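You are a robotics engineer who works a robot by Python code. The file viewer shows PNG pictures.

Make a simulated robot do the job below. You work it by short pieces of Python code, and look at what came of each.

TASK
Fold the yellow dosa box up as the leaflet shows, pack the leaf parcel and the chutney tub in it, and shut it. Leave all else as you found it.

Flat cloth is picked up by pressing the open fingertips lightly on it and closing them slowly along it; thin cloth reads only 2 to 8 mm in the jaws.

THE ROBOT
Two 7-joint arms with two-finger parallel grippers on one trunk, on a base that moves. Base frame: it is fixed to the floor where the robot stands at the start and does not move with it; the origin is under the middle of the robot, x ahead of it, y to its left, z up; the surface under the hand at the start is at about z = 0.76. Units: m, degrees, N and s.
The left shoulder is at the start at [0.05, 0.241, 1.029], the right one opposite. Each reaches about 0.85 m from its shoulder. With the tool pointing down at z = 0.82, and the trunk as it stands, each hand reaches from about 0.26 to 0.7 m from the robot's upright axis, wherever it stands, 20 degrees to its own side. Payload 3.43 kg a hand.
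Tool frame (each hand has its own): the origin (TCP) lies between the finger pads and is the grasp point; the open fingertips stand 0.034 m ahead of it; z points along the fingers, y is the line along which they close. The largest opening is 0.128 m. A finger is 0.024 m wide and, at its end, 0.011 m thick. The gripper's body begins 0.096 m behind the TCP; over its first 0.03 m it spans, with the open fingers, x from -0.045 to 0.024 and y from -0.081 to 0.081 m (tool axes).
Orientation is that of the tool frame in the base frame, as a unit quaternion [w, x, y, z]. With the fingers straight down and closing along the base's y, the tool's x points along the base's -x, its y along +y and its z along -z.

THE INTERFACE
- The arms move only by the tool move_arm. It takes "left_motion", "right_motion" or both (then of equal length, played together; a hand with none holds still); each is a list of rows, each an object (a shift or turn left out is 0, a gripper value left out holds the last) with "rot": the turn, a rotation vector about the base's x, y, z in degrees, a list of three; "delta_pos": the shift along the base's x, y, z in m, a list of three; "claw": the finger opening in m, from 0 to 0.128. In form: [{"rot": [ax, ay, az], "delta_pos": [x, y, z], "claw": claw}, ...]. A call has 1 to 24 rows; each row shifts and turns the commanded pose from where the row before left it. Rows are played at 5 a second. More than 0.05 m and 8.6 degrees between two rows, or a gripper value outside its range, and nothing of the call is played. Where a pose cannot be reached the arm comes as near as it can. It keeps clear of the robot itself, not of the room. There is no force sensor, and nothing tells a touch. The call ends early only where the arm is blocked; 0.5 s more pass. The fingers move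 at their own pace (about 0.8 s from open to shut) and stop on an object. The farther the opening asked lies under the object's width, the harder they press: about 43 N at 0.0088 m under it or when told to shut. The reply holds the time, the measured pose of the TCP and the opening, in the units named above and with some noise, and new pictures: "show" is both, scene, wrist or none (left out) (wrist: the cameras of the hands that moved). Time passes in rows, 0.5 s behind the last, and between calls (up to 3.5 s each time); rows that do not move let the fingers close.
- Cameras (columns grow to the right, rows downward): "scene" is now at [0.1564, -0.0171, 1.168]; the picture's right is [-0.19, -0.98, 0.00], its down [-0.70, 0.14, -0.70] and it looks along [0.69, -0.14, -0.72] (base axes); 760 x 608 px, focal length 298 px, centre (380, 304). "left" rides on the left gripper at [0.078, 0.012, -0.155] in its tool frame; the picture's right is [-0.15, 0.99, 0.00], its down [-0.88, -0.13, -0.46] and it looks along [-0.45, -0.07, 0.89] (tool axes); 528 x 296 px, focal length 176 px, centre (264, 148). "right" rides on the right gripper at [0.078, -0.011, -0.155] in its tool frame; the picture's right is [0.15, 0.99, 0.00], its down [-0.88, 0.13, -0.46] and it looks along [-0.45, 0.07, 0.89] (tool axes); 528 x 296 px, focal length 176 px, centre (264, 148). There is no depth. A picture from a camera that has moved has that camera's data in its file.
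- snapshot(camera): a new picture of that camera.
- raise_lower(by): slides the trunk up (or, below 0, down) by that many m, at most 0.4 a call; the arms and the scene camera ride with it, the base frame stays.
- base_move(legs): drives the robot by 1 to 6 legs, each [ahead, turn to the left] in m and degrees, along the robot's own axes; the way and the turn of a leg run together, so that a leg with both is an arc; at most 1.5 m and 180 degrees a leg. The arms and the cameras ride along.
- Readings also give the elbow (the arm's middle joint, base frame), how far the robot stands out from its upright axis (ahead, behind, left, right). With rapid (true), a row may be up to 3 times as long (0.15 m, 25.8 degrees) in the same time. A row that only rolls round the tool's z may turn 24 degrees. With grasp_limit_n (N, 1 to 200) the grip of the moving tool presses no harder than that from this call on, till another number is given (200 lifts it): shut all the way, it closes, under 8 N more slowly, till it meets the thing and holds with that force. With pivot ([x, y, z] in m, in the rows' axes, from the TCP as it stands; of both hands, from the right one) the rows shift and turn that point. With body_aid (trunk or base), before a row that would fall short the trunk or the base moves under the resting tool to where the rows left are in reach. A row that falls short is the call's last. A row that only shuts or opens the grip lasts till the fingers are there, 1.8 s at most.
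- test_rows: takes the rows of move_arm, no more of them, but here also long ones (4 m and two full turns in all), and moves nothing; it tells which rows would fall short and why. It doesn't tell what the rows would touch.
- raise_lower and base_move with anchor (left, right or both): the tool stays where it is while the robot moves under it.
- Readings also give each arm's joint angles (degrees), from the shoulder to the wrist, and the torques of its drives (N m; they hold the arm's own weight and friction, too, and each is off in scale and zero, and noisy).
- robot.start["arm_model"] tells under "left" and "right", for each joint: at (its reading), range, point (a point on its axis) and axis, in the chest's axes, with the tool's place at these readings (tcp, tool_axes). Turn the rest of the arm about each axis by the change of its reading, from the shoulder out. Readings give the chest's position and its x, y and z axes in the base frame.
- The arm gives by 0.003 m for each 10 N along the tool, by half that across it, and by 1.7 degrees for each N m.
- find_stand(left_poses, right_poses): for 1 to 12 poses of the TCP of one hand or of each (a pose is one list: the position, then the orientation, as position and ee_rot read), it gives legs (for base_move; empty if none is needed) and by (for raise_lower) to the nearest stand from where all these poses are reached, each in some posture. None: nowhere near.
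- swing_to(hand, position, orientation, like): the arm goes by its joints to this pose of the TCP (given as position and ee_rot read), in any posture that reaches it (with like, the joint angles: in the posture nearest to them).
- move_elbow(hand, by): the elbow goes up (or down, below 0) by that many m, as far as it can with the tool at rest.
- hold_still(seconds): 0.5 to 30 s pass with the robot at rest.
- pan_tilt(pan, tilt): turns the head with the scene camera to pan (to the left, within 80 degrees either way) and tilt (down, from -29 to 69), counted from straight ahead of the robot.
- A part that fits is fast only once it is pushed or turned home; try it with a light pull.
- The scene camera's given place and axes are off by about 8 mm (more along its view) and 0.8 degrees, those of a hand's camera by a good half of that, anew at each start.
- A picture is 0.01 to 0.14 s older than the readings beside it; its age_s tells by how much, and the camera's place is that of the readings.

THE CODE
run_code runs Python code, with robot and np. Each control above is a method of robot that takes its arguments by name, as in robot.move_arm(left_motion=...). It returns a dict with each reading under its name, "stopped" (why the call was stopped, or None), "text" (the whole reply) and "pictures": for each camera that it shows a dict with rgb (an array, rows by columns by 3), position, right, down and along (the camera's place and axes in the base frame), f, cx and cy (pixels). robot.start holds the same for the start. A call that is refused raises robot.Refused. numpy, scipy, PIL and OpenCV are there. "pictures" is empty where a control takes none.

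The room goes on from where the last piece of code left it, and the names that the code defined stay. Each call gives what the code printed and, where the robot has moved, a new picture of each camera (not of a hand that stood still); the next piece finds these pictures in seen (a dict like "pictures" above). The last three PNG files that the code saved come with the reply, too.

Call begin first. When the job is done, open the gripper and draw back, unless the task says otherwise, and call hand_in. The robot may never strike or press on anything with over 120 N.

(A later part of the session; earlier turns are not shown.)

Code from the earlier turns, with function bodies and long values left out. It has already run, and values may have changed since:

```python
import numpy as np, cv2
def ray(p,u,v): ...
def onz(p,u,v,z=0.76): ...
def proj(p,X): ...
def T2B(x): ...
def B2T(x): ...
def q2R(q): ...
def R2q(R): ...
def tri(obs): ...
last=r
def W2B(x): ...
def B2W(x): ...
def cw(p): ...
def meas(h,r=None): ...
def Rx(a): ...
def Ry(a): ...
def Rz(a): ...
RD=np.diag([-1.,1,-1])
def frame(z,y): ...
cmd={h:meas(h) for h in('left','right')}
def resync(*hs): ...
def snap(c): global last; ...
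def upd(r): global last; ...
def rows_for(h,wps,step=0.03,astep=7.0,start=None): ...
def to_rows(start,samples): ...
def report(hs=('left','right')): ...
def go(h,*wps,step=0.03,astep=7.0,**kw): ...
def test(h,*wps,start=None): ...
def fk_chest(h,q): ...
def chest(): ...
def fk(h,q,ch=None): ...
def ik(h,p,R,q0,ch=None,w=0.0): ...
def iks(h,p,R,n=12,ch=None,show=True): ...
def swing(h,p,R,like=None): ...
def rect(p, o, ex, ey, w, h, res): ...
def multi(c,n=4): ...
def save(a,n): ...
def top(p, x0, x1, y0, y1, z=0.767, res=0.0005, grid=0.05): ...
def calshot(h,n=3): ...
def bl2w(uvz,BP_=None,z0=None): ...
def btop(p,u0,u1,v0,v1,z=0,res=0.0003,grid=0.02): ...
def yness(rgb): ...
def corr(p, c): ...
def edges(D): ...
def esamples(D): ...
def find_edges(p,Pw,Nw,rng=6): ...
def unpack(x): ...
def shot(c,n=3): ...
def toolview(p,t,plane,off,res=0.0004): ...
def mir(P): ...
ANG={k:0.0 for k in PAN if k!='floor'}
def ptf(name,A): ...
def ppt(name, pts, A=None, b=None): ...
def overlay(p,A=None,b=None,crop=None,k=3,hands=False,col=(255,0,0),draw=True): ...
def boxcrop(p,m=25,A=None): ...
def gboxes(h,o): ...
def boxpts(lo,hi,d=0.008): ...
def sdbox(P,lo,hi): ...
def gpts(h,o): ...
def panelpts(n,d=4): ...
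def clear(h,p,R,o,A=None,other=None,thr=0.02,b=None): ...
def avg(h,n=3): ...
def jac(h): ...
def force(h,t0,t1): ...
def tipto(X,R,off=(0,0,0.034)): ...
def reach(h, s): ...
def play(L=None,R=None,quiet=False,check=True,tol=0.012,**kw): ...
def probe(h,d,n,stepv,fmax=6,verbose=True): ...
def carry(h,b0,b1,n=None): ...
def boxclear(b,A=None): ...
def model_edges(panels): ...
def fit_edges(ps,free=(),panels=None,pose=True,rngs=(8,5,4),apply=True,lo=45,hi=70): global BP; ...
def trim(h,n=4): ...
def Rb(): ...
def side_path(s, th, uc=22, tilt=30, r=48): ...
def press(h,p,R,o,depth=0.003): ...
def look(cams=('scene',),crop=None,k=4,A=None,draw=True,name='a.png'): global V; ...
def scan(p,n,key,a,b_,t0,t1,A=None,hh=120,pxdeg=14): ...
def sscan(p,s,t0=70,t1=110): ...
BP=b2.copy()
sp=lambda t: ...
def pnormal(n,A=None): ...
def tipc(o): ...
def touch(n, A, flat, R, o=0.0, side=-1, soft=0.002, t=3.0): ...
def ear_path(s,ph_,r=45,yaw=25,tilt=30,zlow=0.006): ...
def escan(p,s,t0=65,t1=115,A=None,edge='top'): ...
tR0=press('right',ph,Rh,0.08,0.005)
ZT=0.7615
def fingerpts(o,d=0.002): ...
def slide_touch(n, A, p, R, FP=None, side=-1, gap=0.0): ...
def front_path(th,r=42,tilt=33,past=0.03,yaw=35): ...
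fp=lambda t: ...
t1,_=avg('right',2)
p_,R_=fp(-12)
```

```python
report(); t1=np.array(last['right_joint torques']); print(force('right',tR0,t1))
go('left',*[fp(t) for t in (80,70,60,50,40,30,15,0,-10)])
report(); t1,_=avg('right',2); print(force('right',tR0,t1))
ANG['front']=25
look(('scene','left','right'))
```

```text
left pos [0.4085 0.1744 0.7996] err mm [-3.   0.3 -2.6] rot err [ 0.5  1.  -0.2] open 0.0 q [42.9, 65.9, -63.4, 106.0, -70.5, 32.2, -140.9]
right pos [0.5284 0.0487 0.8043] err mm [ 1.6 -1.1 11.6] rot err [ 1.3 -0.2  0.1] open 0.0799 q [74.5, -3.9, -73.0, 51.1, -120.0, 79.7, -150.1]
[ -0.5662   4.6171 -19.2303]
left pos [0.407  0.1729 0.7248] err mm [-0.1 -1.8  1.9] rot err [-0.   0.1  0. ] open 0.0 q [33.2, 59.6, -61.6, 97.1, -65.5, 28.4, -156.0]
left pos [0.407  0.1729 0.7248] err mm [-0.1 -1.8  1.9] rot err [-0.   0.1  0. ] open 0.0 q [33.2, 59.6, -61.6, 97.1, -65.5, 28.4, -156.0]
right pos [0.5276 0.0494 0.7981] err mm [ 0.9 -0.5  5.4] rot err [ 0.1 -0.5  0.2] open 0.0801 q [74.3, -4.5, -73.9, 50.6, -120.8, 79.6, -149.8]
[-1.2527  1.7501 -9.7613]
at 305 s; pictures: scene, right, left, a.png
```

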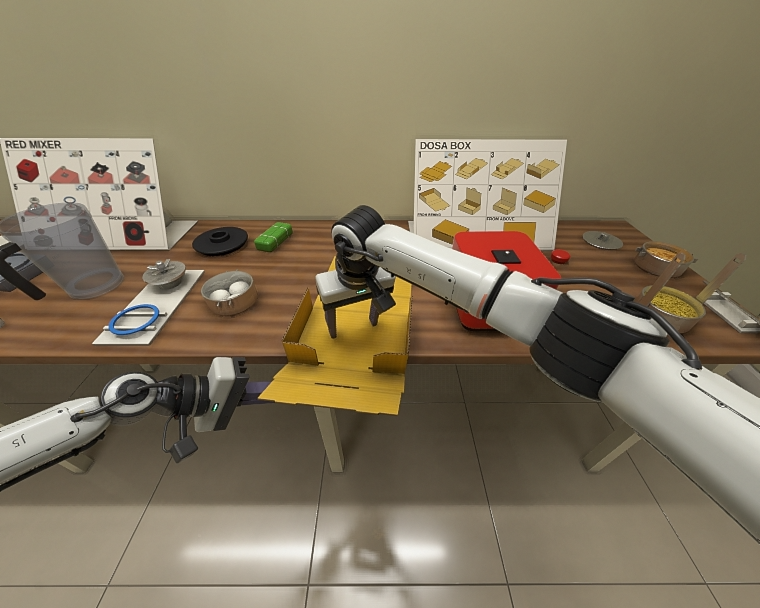

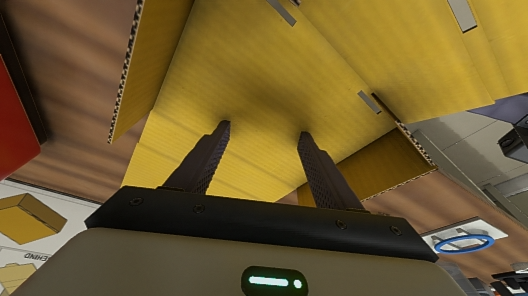

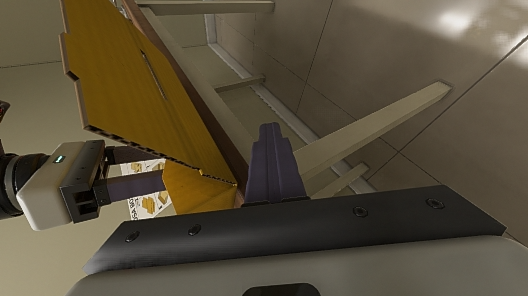

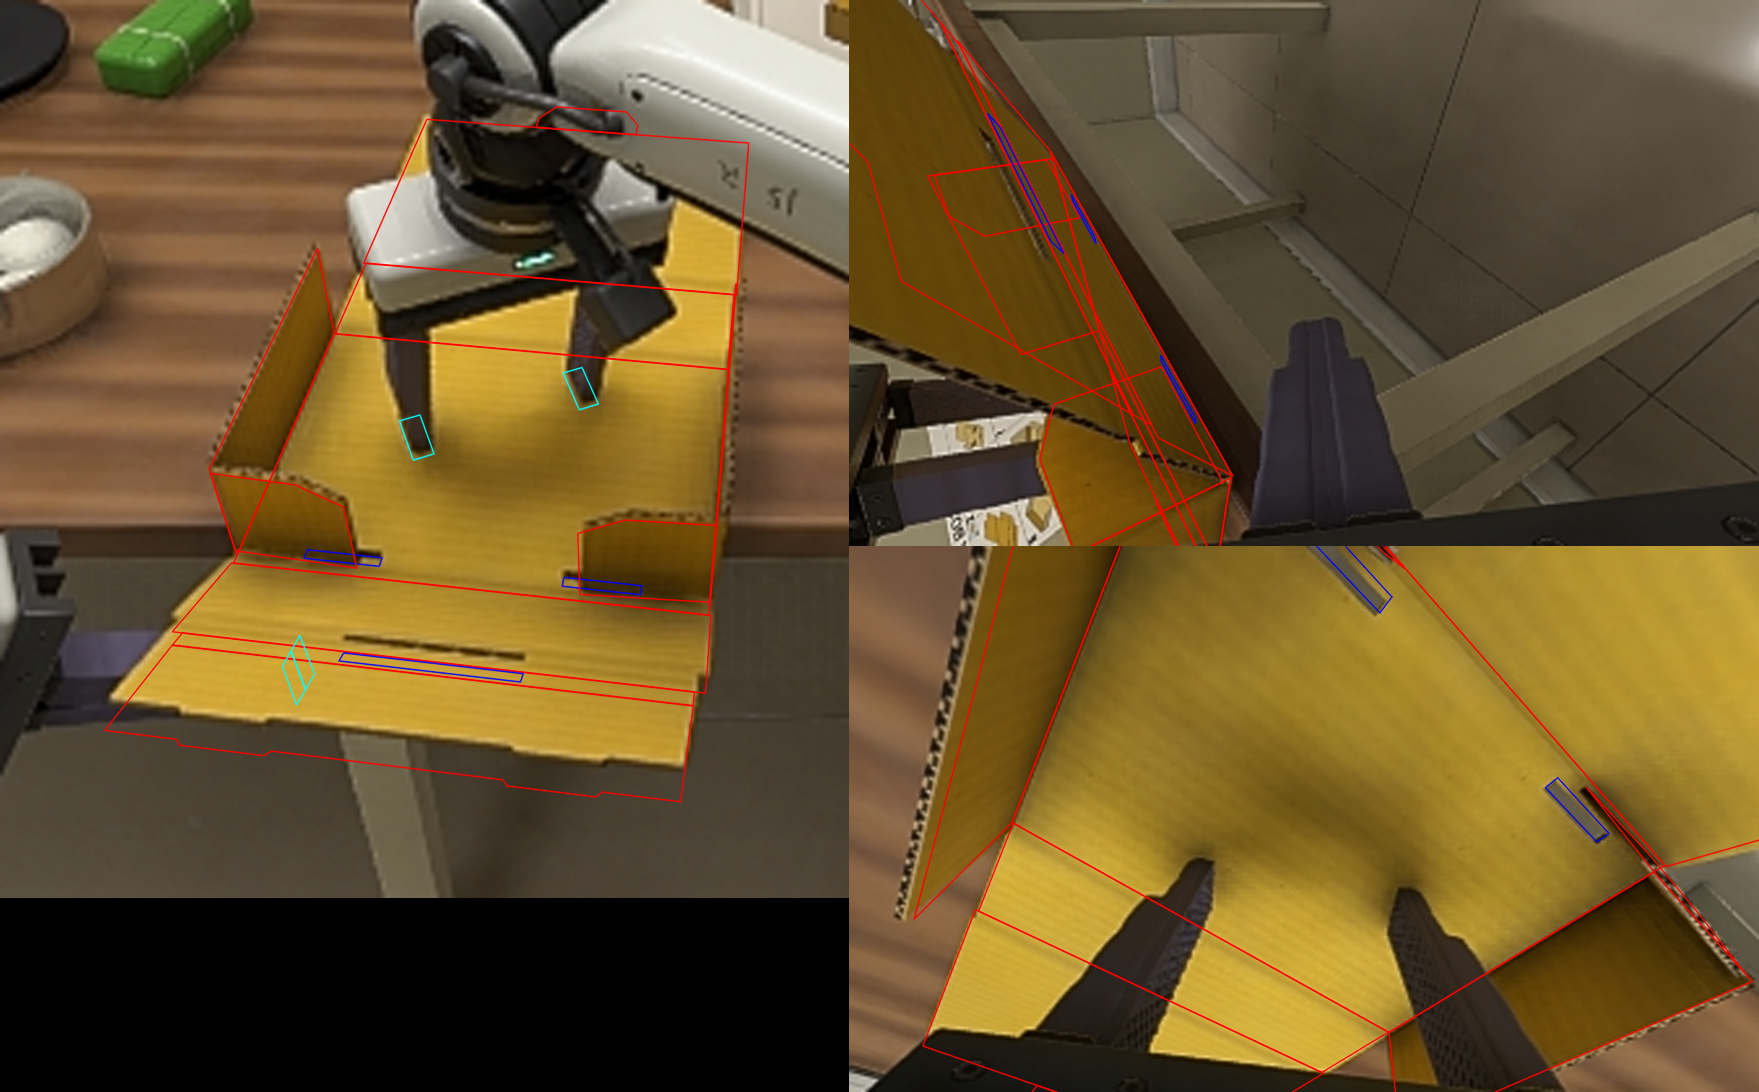

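```python
p_,R_=cmd['left']
go('left',(p_+Rb()@[-0.03,0.09,0.0],R_),(p_+Rb()@[-0.03,0.11,0.18],R_),quiet=True)
go('right',(cmd['right'][0]+[0,0,0.13],None),quiet=True)
upd(robot.base_move(legs=[[0.06,0]])); resync(); print(chest()[0])
RA=Rb()@Rz(-180)@RD
pA=tipto(ppt('floor',(110,-45,1.5)),RA)
test('right',(pA+[0,0,0.15],Rb()@Rz(-80)@RD),(pA+[0,0,0.15],RA),(pA,RA))
RB=Rb()@Ry(-20)@Rz(90)@RD; print(RB)
pB=tipto(ppt('floor',(-135,35,50)),RB)
_=iks('left',pB,RB,n=8)
```

```text
[-0.0169 -0.0017  1.0963]
every row is in reach
[[-0.1355 -0.931   0.3389]
 [-0.9908  0.1273 -0.0463]
 [-0.     -0.342  -0.9397]]
at 311 s; pictures: scene, right, left
```

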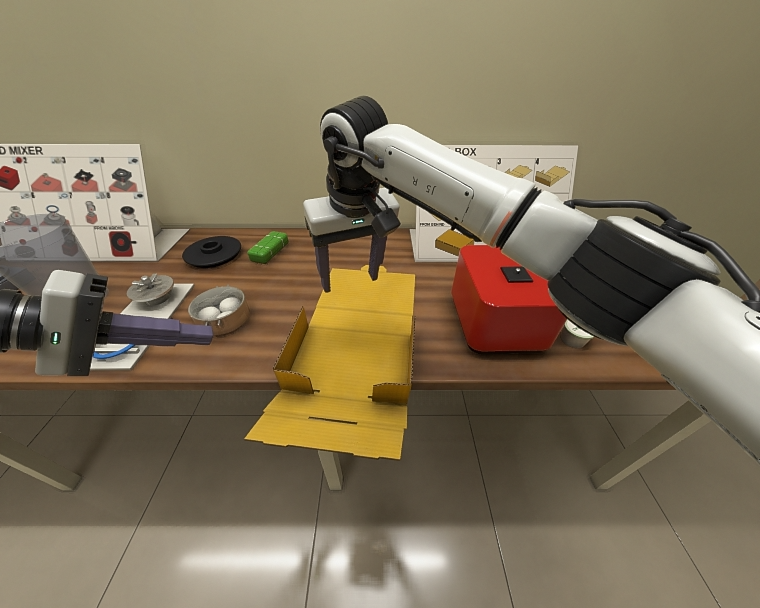

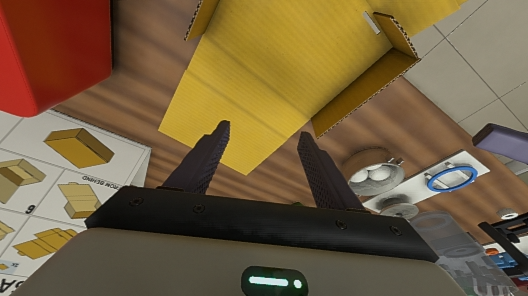

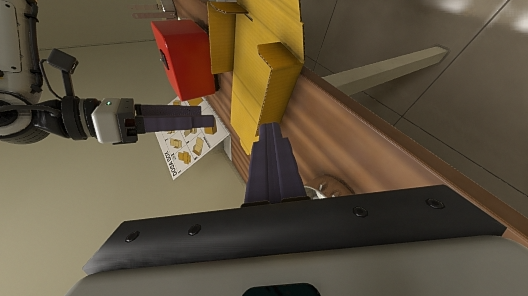

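```python
go('right',(pA+[0,0,0.15],Rb()@Rz(-80)@RD,0.05),(pA+[0,0,0.15],RA),astep=8.5,quiet=True)
S=shot('scene'); Vr=shot('right'); fit_edges([S,Vr],free=('front',),rngs=(6,4,3),panels=['front','flap','back','lid','tongue'],hi=60)
RA=Rb()@Rz(-180)@RD; pA=tipto(ppt('floor',(110,-50,1.5)),RA); print(clear('right',pA,RA,0.05))
tR0=press('right',pA,RA,0.05,0.009)
look(('scene','right'))
RB=Rb()@Rz(90)@RD
_=iks('left',tipto(ppt('floor',(-140,30,50)),RB),RB,n=8)
```

```text
fit [ 0.4319  0.0613 -7.5779] {'front': 30.0} n 139 med 0.33
[(1.5, 'f+tip', 'floor'), (3.0, 'f+tip', 'table')]
trim right [ 1.4 -0.8 -1.1] [-0.11 -0.04 -0.31]
press force [  1.7   2.8 -13.3] z err -0.3
[  99.   36. -103.  130.  -90.   80.   -4.] margin 14 elbow [0.29 0.41 1.13]
[ 116.   30. -120.  130.  -82.   64.   -5.] margin 14 elbow [0.29 0.38 1.21]
at 324 s; pictures: scene, right, a.png
```

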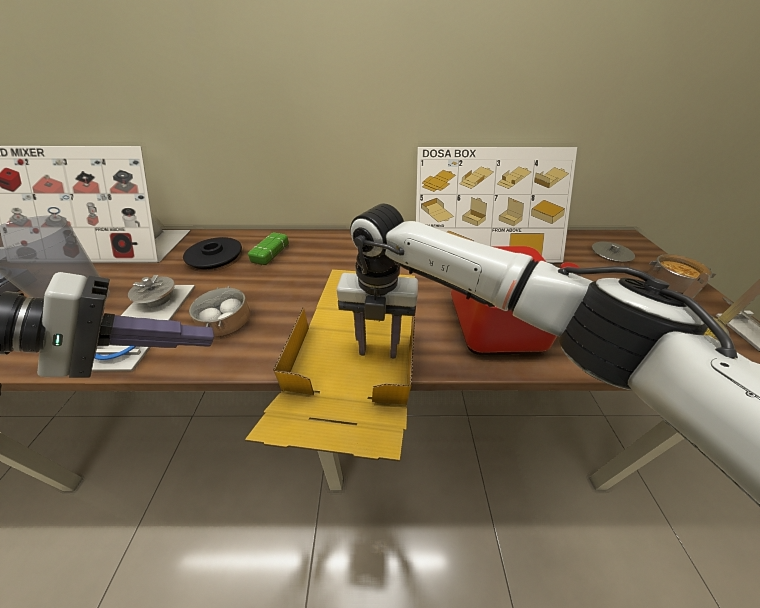

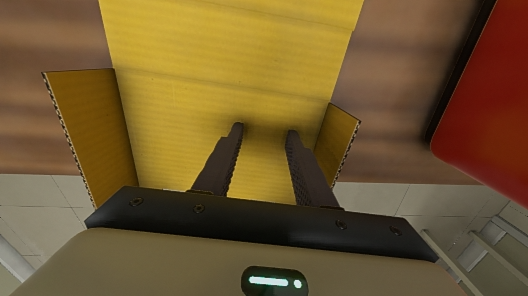

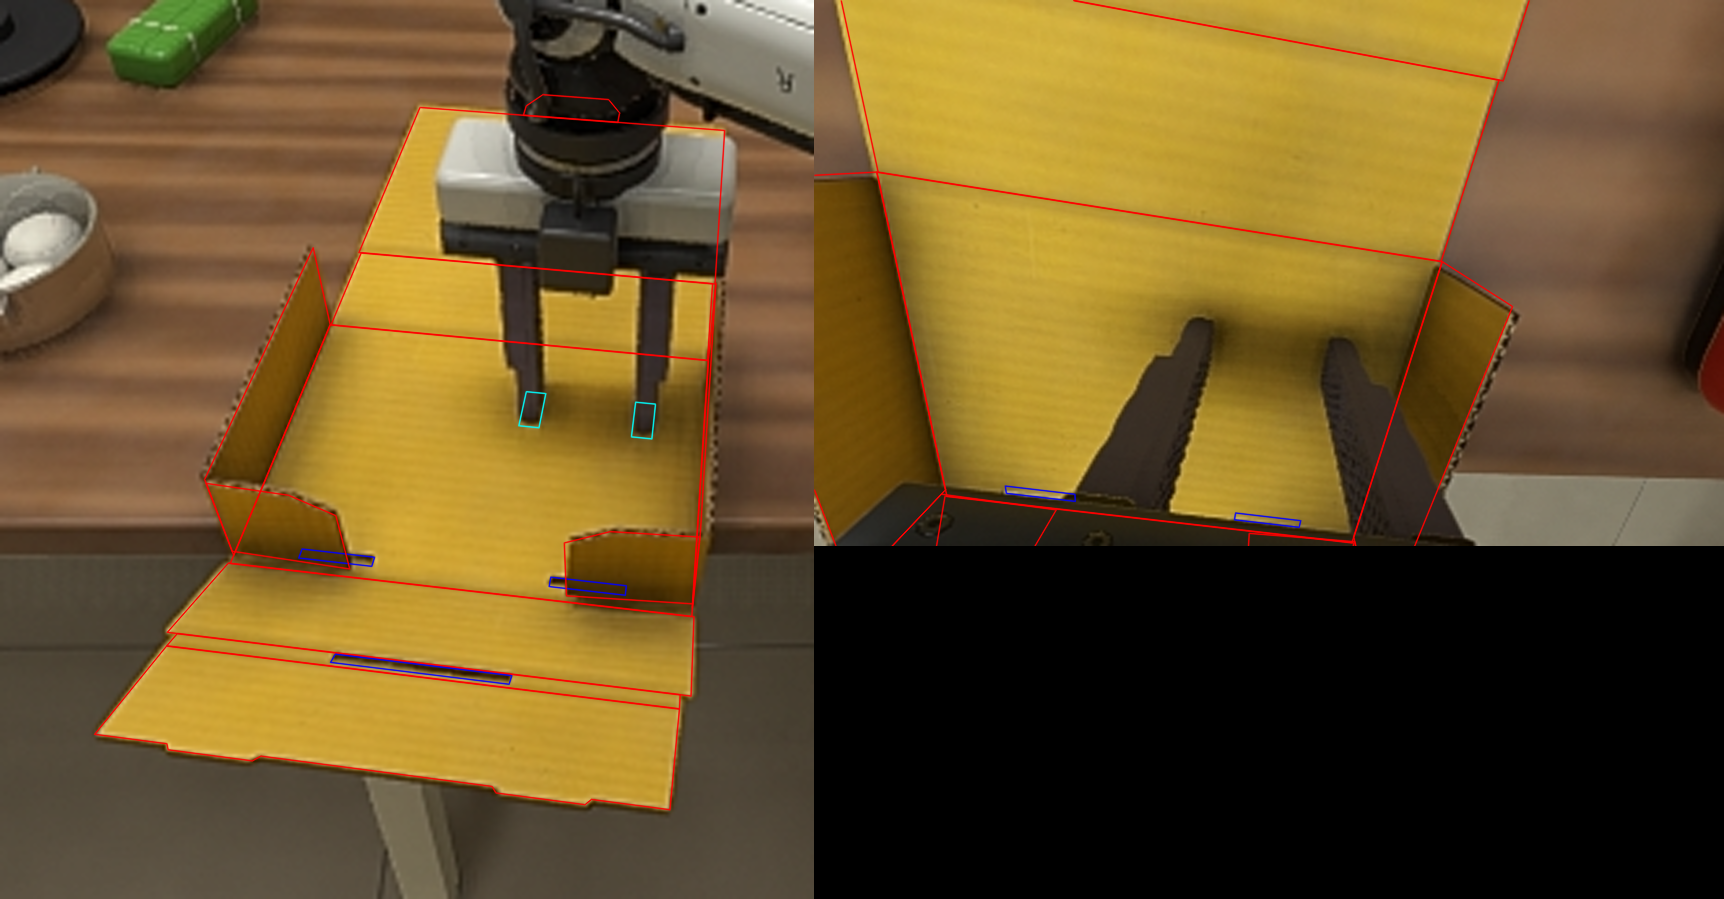

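```python
VB=30
def roll_pose(w,a1,a2,o,rf=46):
    A={'front':w,'spine':a1,'flap':a2}; d=w+a1+a2; R=Rb()@Rz(90)@RD   # rear finger is the tool's -y finger
    if d<=90:
        X=ppt('flap',(-131,VB,-1.5),A); return X-R@[0,-(o/2+0.011),0.034-(0.058-rf/1000)],R
    N=pnormal('flap',A); Cn=np.array([[0,-(o/2+y_),z_] for y_,z_ in((0.0,0.034),(0.007,0.034),(0.011,0.028))])@R.T
    dd=Cn@N; ww=np.exp((dd-dd.max())/0.0015); ww/=ww.sum(); sp_=ww@Cn; sp_+=N*(dd.max()-sp_@N)
    return ppt('flap',(-73-rf,VB,-1.5),A)-sp_,R
st1=[(30+42*l,22*l,19*l) for l in np.linspace(0,1,11)]+[(w,23,19) for w in(76,80,84,88,90)]
for c in st1[::3]+[(90,23,19),(90,42,35),(90,55,35)]:
    o=0.0 if c[1]<30 else 0.06
    p_,R_=roll_pose(*c,o,rf=44); print(np.round(c),p_,clear('left',p_,R_,o,dict(zip(('front','spine','flap'),c)),other=(*meas('right'),0.05)))
p_,R_=roll_pose(30,0,0,0,rf=44); pre=p_+Rb()@[-0.012,0,0]
go('right',(cmd['right'][0]+[0,0,-0.003],None),check=False,quiet=True)
test('left',([0.36,0.25,0.95],Rb()@Rz(20)@RD),(pre+[0.02,0.06,0.1],R_),(pre+[0,0,0.05],R_),(pre,R_),*[roll_pose(*c,0) for c in st1[::3]],roll_pose(90,55,35,0.06),roll_pose(90,90,90,0.012))
```

```text
[30.  0.  0.] [0.3115 0.1076 0.8445] [(0.7, 'f-tip', 'flap')]
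[43.  7.  6.] [0.3376 0.1041 0.8766] [(1.2, 'f-tip', 'flap')]
[55. 13. 11.] [0.3729 0.0994 0.8972] [(1.5, 'f-tip', 'flap')]
[68. 20. 17.] [0.4092 0.0946 0.8996] [(0.4, 'f-tip', 'flap'), (24.9, 'other', 'wrist')]
[80 23 19] [0.4378 0.0908 0.8998] [(-0.0, 'f-tip', 'flap'), (12.8, 'other', 'wrist')]
[90 23 19] [0.4568 0.0883 0.8973] [(-0.7, 'f-tip', 'flap'), (3.3, 'other', 'wrist')]
[90 23 19] [0.4568 0.0883 0.8973] [(-0.7, 'f-tip', 'flap'), (3.3, 'other', 'wrist')]
[90 42 35] [0.4467 0.0896 0.8753] [(0.7, 'f-tip', 'flap'), (12.8, 'other', 'wrist')]
[90 55 35] [0.4515 0.089  0.8634] [(1.5, 'f-tip', 'flap'), (8.6, 'other', 'wrist')]
every row is in reach
at 325 s; pictures: scene
```

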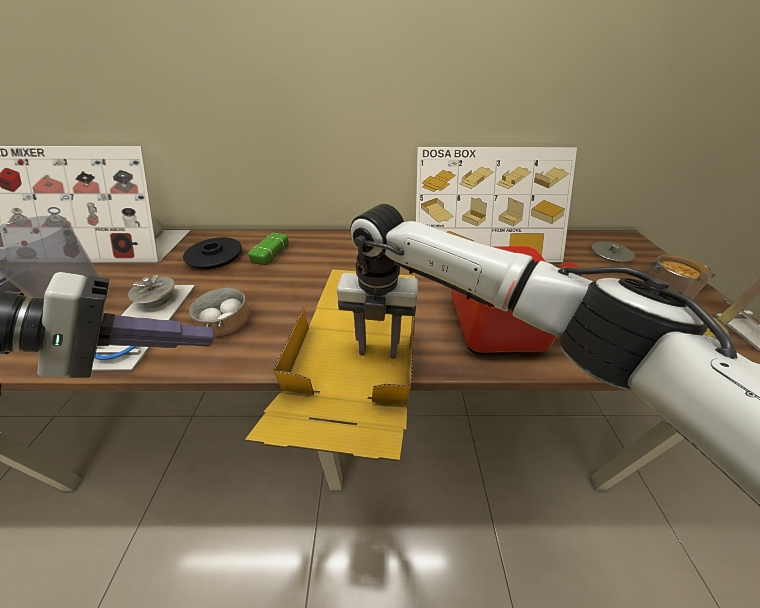

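```python
VB=50
def roll_pose(w,a1,a2,o,rf=46,tilt=0):
    A={'front':w,'spine':a1,'flap':a2}; d=w+a1+a2; R=Rb()@Ry(-tilt)@Rz(90)@RD
    if d<=90-tilt:
        X=ppt('flap',(-134,VB,-1.5),A); return X-R@[0,-(o/2+0.011),0.028-(0.061-rf/1000)],R
    N=pnormal('flap',A); Cn=np.array([[0,-(o/2+y_),z_] for y_,z_ in((0.0,0.034),(0.007,0.034),(0.011,0.028))])@R.T
    dd=Cn@N; ww=np.exp((dd-dd.max())/0.0015); ww/=ww.sum(); sp_=ww@Cn; sp_+=N*(dd.max()-sp_@N)
    return ppt('flap',(-73-rf,VB,-1.5),A)-sp_,R
def tl(c): return float(np.clip((sum(c)-95)/37*12,0,12))
for c in st1[::3]+[(90,23,19),(90,42,35),(90,55,35)]:
    o=0.0 if c[1]<30 else 0.06
    p_,R_=roll_pose(*c,o,rf=49,tilt=tl(c)); print(np.round(c),p_,clear('left',p_,R_,o,dict(zip(('front','spine','flap'),c)),other=(*meas('right'),0.05)))
p_,R_=roll_pose(30,0,0,0,rf=49); pre=p_+Rb()@[-0.012,0,0]
go('left',([0.36,0.25,0.95],Rb()@Rz(20)@RD),(pre+[0.02,0.06,0.1],R_),(pre+[0,0,0.05],R_),(pre,R_),astep=8.4); trim('left',3)
go('left',*[roll_pose(*c,0,rf=49) for c in st1[:6]])
c=st1[5]; look(('scene','left'),A=dict(zip(('front','spine','flap'),c)))
```

```text
[30.  0.  0.] [0.3115 0.1278 0.842 ] [(0.7, 'f-tip', 'flap')]
[43.  7.  6.] [0.3385 0.1242 0.875 ] [(1.2, 'f-tip', 'flap')]
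[55. 13. 11.] [0.375  0.1193 0.8962] [(1.5, 'f-tip', 'flap')]
[68. 20. 17.] [0.4117 0.1145 0.904 ] [(-0.3, 'f-tip', 'flap')]
[80 23 19] [0.4389 0.1108 0.9037] [(-0.9, 'f-tip', 'flap'), (33.9, 'other', 'wrist')]
[90 23 19] [0.4569 0.1085 0.8999] [(0.7, 'f-tip', 'flap'), (32.9, 'other', 'wrist')]
[90 23 19] [0.4569 0.1085 0.8999] [(0.7, 'f-tip', 'flap'), (32.9, 'other', 'wrist')]
[90 42 35] [0.4496 0.1094 0.8683] [(1.5, 'f-tip', 'flap'), (10.7, 'f+tip', 'front'), (10.7, 'f+tip', 'spine'), (31.6, 'other', 'body')]
[90 55 35] [0.4544 0.1088 0.8565] [(1.9, 'f-tip', 'flap'), (4.0, 'f+tip', 'front'), (4.9, 'f+tip', 'spine'), (7.0, 'f+tip', 'eL'), (28.3, 'other', 'body')]
left pos [0.2972 0.1297 0.8416] err mm [-2.4  0.3 -0.4] rot err [ 0.4 -0.  -0.1] open 0.0 q [81.6, 41.6, -85.9, 131.5, -95.6, 93.2, -7.8]
trim left [-2.1  0.  -0.1] [ 0.21 -0.1  -0.1 ]
left pos [0.3606 0.1213 0.8938] err mm [-1.4  0.2  3.1] rot err [ 0.2  0.1 -0.1] open 0.0 q [87.3, 37.4, -80.9, 117.6, -88.3, 97.8, -17.2]
at 333 s; pictures: scene, left, a.png
```

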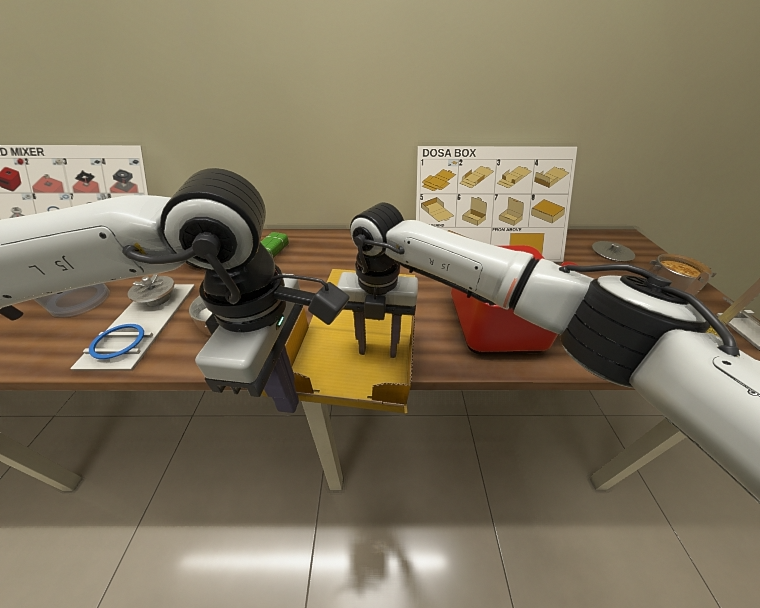

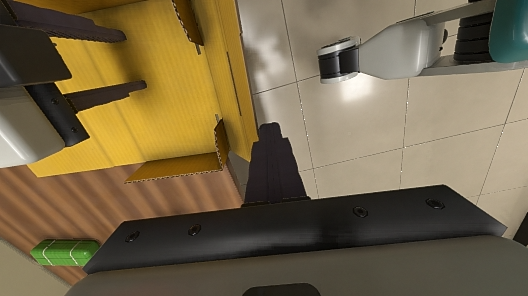

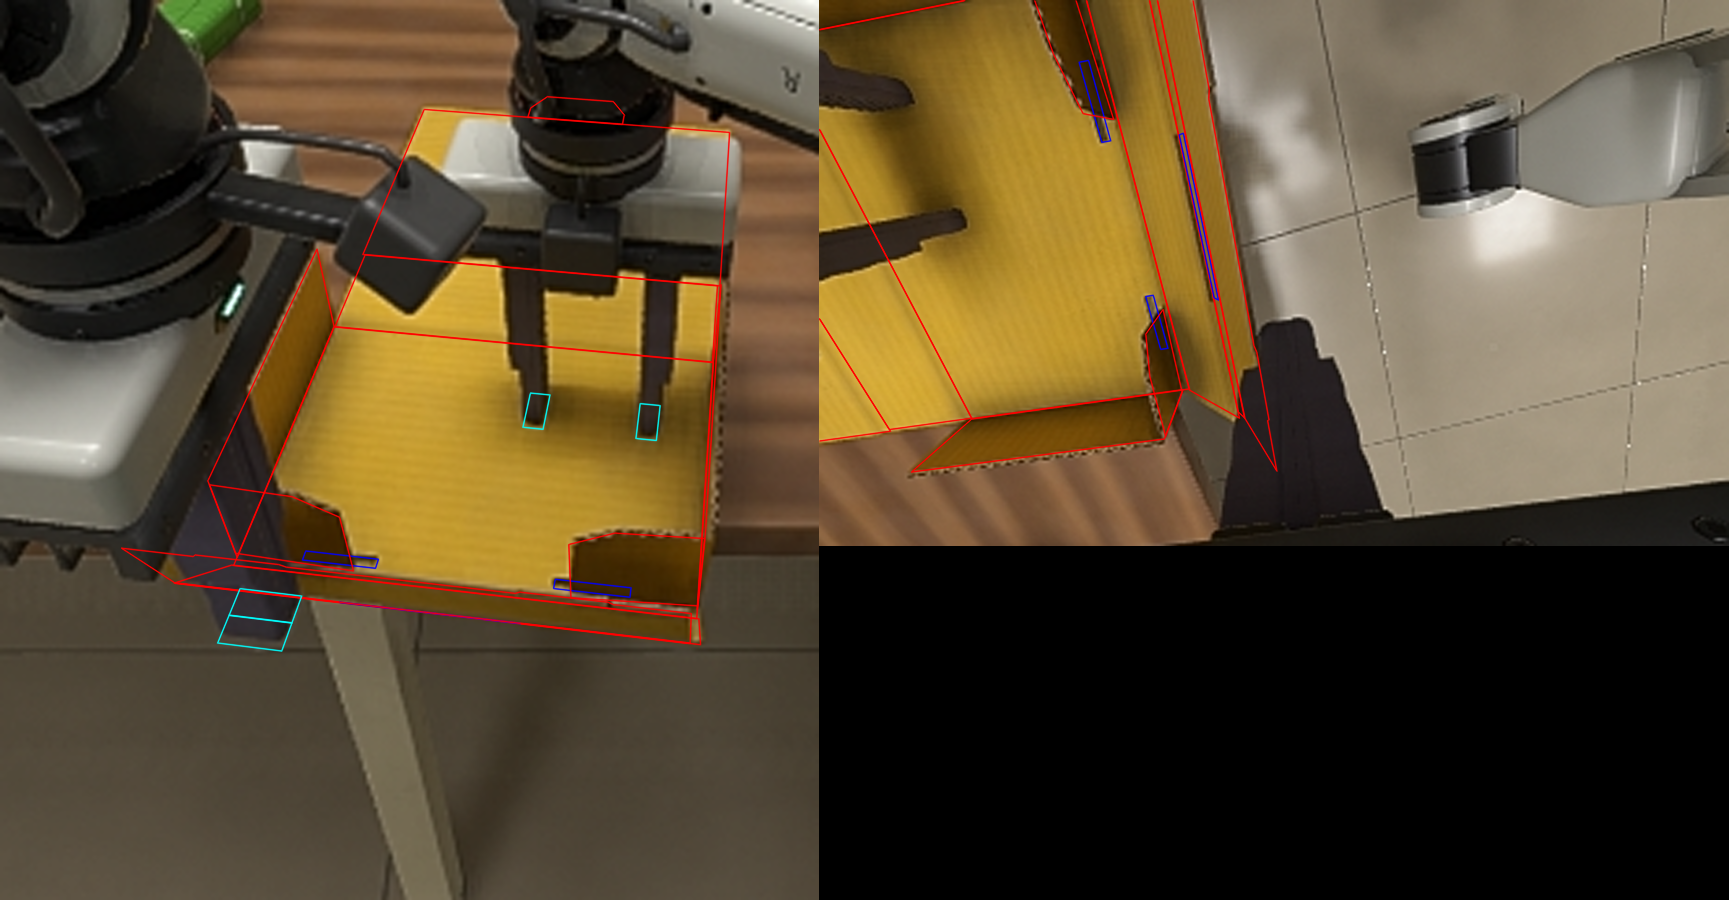

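```python
trim('left',4)
go('left',*[roll_pose(*c,0,rf=49,tilt=tl(c)) for c in st1[5:]])
def AA(c): return dict(zip(('front','spine','flap'),c))
c=st1[-1]; look(('scene','left','right'),A=AA(c)); report(['right'])
```

```text
trim left [-1.4  0.3  3.1] [ 0.15 -0.08  0.01]
left pos [0.4575 0.1082 0.8978] err mm [ 0.7 -0.3 -2.1] rot err [-0.4  0.5 -0.1] open 0.0 q [87.7, 33.8, -81.7, 106.3, -100.0, 91.9, -25.9]
right pos [ 0.5338 -0.0008  0.7967] err mm [-0.6  2.  11.7] rot err [-0.1 -0.4  0. ] open 0.0503 q [77.2, 0.8, -79.7, 55.3, -106.5, 90.7, 60.6]
at 337 s; pictures: scene, left, a.png
```

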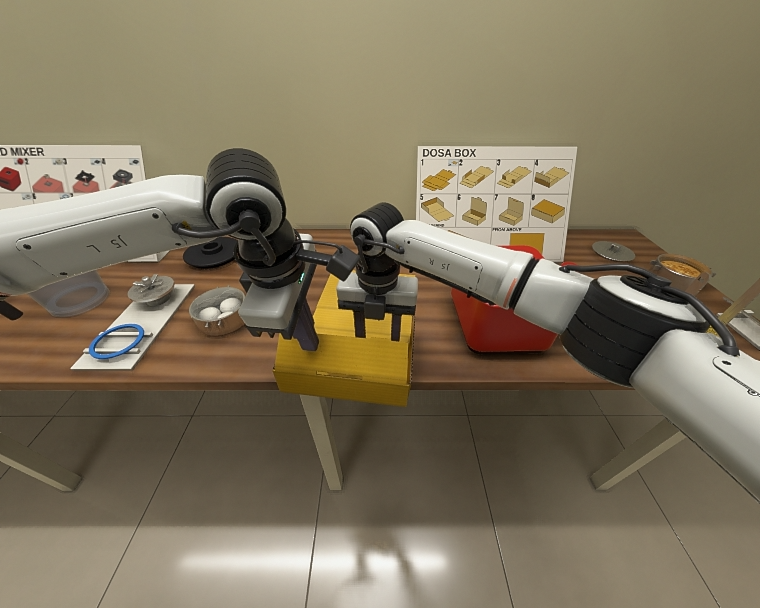

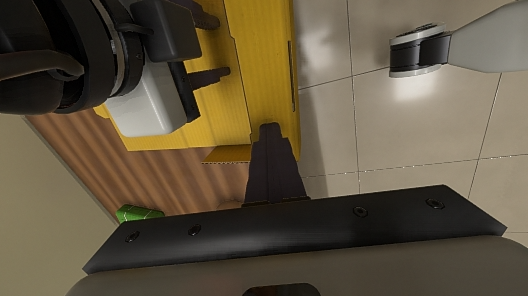

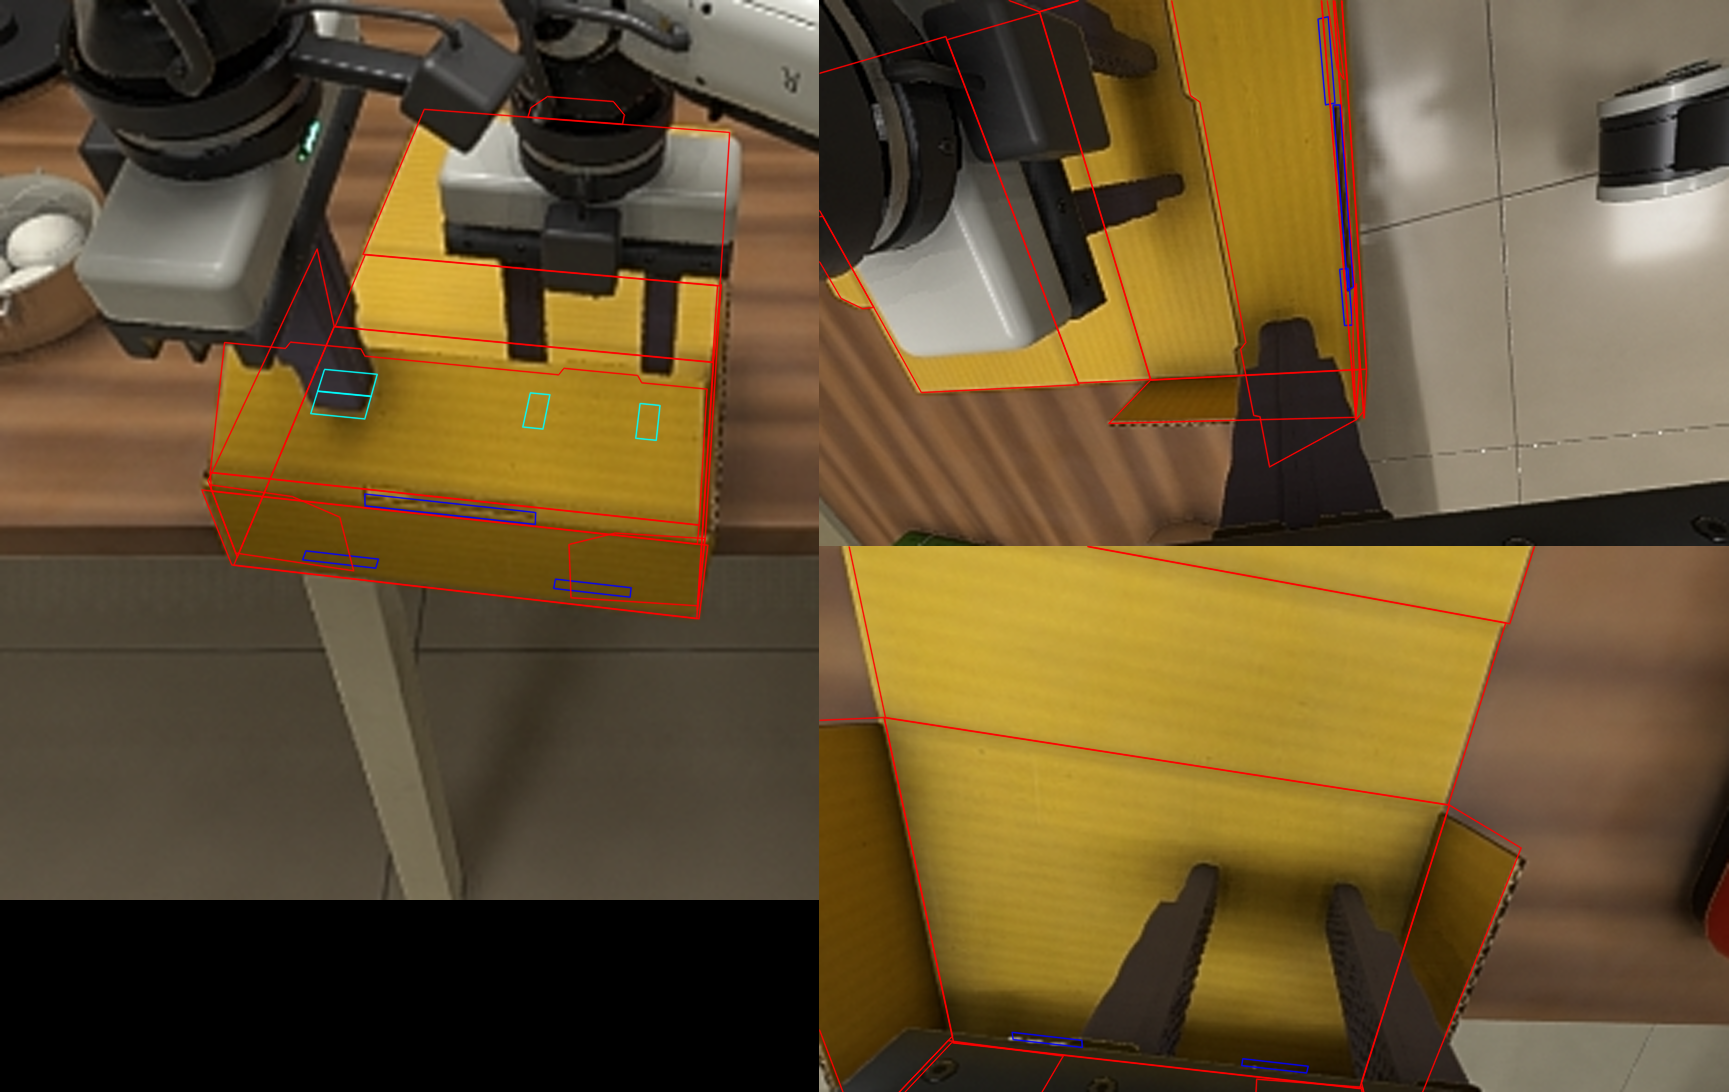

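```python
w=[]
for o in np.arange(0.01,0.0621,0.0065):
    p_,R_=roll_pose(*c,o,rf=49,tilt=12); w.append((p_,R_,o))
go('left',*w,check=False); O_=float(o); print(O_)
st2=[(90,23+19*l,19+16*l) for l in np.linspace(0.2,1,5)]+[(90,a,35) for a in (47,52)]
go('left',*[roll_pose(*c,O_,rf=48,tilt=12) for c in st2])
c=st2[-1]; print(clear('left',*cmd['left'],O_,AA(c))); look(('scene','left','right'),A=AA(c))
```

```text
left pos [0.4303 0.1123 0.8945] err mm [ 3.5 -0.1  1. ] rot err [-0.6 -0.4  0.2] open 0.0618 q [87.0, 36.7, -81.7, 113.9, -101.1, 92.0, -21.0]
0.062000000000000006
left pos [0.454  0.1095 0.8588] err mm [ 2.4  0.3 -0.3] rot err [-0.5 -0.1  0.2] open 0.0617 q [83.6, 34.7, -84.2, 108.3, -105.1, 88.3, -24.2]
[(1.7, 'f-tip', 'flap'), (7.6, 'f+tip', 'front'), (8.1, 'f+tip', 'spine'), (11.3, 'f+tip', 'eL')]
at 341 s; pictures: scene, left, a.png
```

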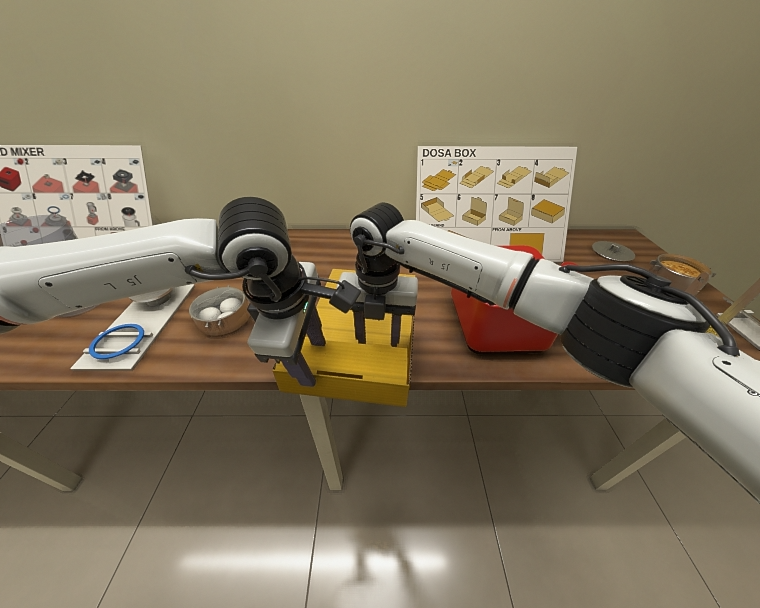

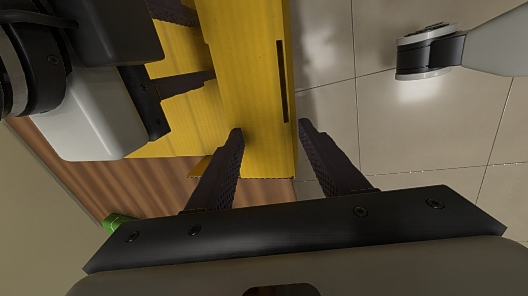

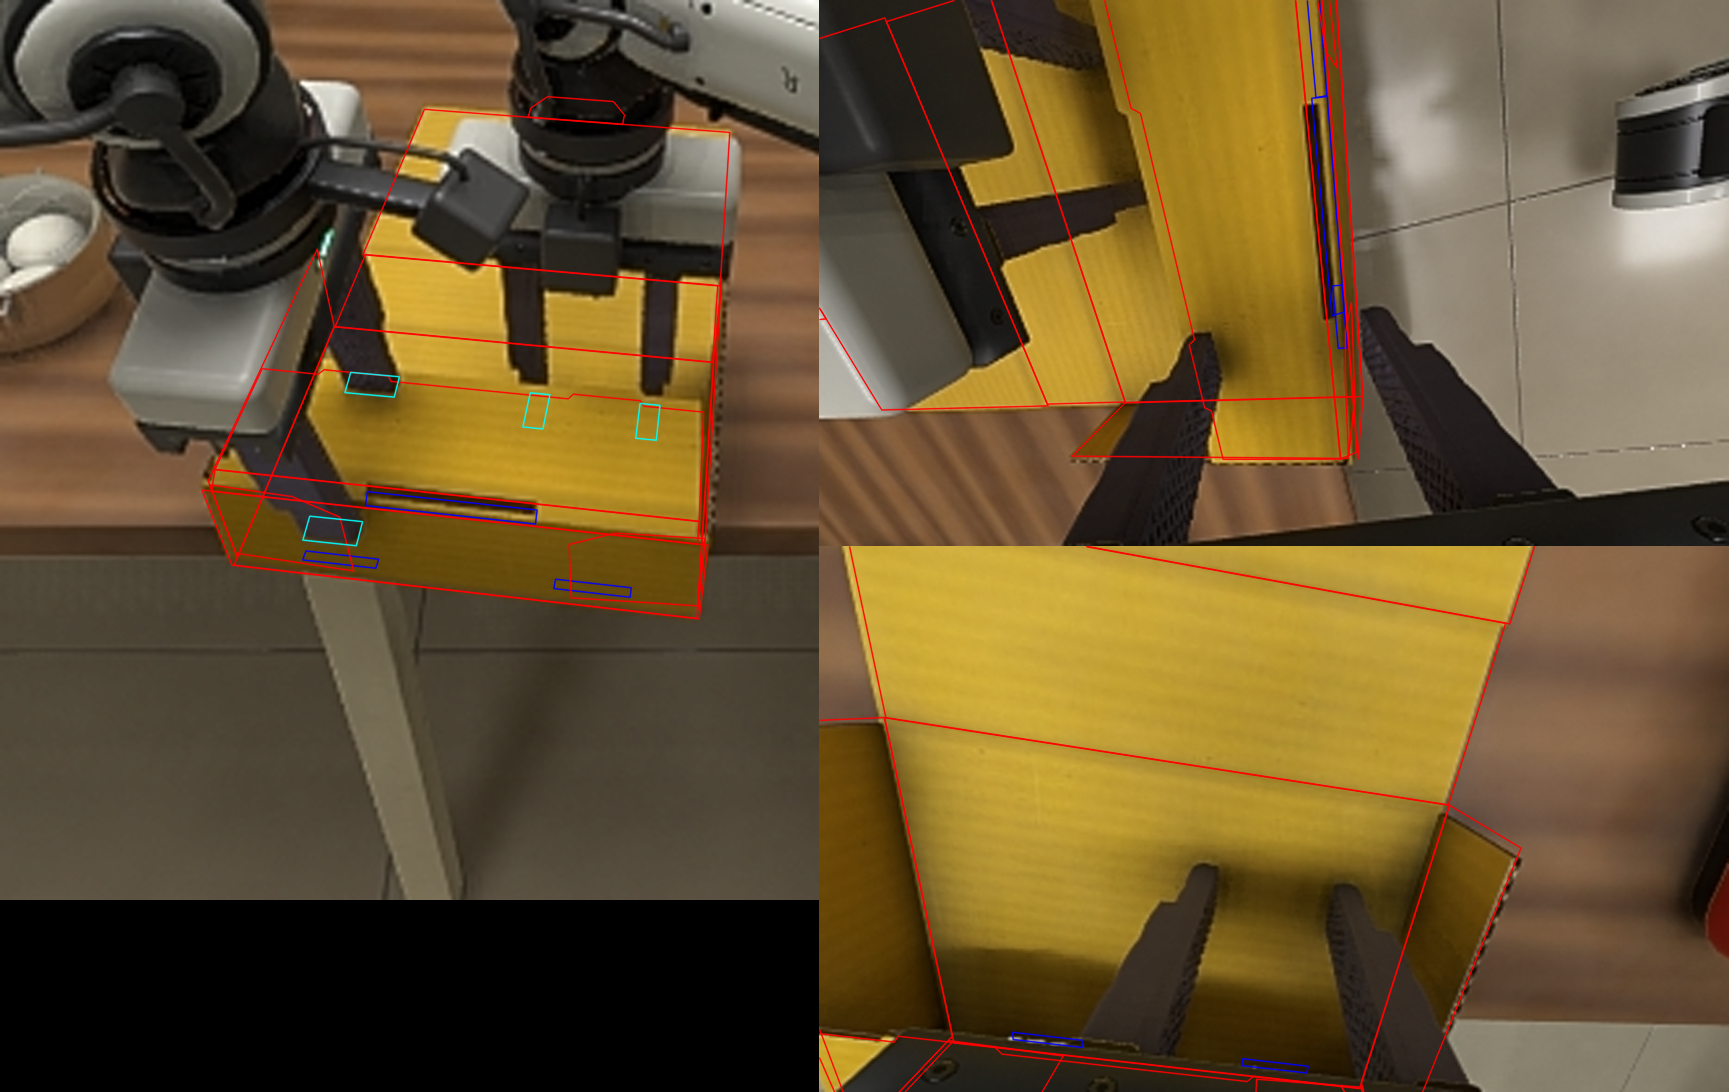

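```python
def w2b(X): return (np.asarray(X)-[BP[0],BP[1],ZT])@Rb()*1000
def roll_o(c,rf,tilt,ufront=-4.0):
    p_,R_=roll_pose(*c,0.05,rf=rf,tilt=tilt); uf=w2b(p_+R_@[0,0.025,0.034])[0]
    o=0.05+(uf-ufront)/1000/np.cos(np.radians(tilt)); p_,R_=roll_pose(*c,o,rf=rf,tilt=tilt); return p_,R_,float(o)
trim('left',4)
st3=[(90,a,36) for a in (58,64,70,76,82,88,92)]+[(90,92,42)]
w=[roll_o(c,48,t,uf) for c,t,uf in zip(st3,np.linspace(12,4,8),(-9,-7,-5,-4,-4,-4,-4,-4))]
for c,x_ in zip(st3,w): print(c,round(x_[2],4),w2b(x_[0]).round(1),clear('left',*x_,AA(c),other=(*meas('right'),0.05)))
go('left',*w)
look(('scene','left','right'),A=AA(c))
```

```text
trim left [ 2.6  0.2 -0.5] [-0.47 -0.14  0.18]
(90, 58, 36) 0.0624 [14.5 50.  91.1] [(2.1, 'f-tip', 'flap'), (6.7, 'f+tip', 'front'), (8.4, 'f+tip', 'spine'), (9.1, 'f+tip', 'eL'), (26.4, 'other', 'body')]
(90, 64, 36) 0.0606 [16.4 50.  86.2] [(2.1, 'f-tip', 'flap'), (4.8, 'f+tip', 'front'), (6.9, 'f+tip', 'eL'), (7.0, 'f+tip', 'spine'), (19.3, 'other', 'body')]
(90, 70, 36) 0.0581 [17.9 50.  81.3] [(2.1, 'f-tip', 'flap'), (2.8, 'f+tip', 'front'), (4.9, 'f+tip', 'eL'), (5.5, 'f+tip', 'spine'), (12.6, 'other', 'body')]
(90, 76, 36) 0.0559 [18.6 50.  76.4] [(1.8, 'f+tip', 'front'), (2.1, 'f-tip', 'flap'), (4.0, 'f+tip', 'eL'), (4.8, 'f+tip', 'spine'), (7.2, 'other', 'body')]
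(90, 82, 36) 0.0541 [18.4 50.  71.5] [(1.8, 'f+tip', 'front'), (2.0, 'f-tip', 'flap'), (3.9, 'f+tip', 'eL'), (4.9, 'f+tip', 'spine'), (5.1, 'other', 'body')]
(90, 88, 36) 0.0517 [18.  50.  66.8] [(1.8, 'f+tip', 'front'), (2.0, 'f-tip', 'flap'), (3.7, 'other', 'body'), (3.9, 'f+tip', 'eL'), (4.9, 'f+tip', 'spine')]
(90, 92, 36) 0.0498 [17.7 50.  64.1] [(1.6, 'f+tip', 'front'), (1.9, 'f-tip', 'flap'), (2.4, 'other', 'body'), (3.9, 'f+tip', 'eL'), (4.5, 'f+tip', 'spine')]
(90, 92, 42) 0.0466 [16.9 50.  60.8] [(1.5, 'f+tip', 'front'), (1.9, 'f-tip', 'flap'), (2.0, 'other', 'body'), (4.0, 'f+tip', 'eL'), (4.0, 'f+tip', 'spine')]
left pos [0.455  0.1094 0.8223] err mm [-0.3  0.8  0. ] rot err [ 0.1 -0.1 -0.2] open 0.0456 q [80.9, 30.8, -85.8, 99.0, -101.4, 89.0, -29.6]
at 346 s; pictures: scene, left, a.png
```

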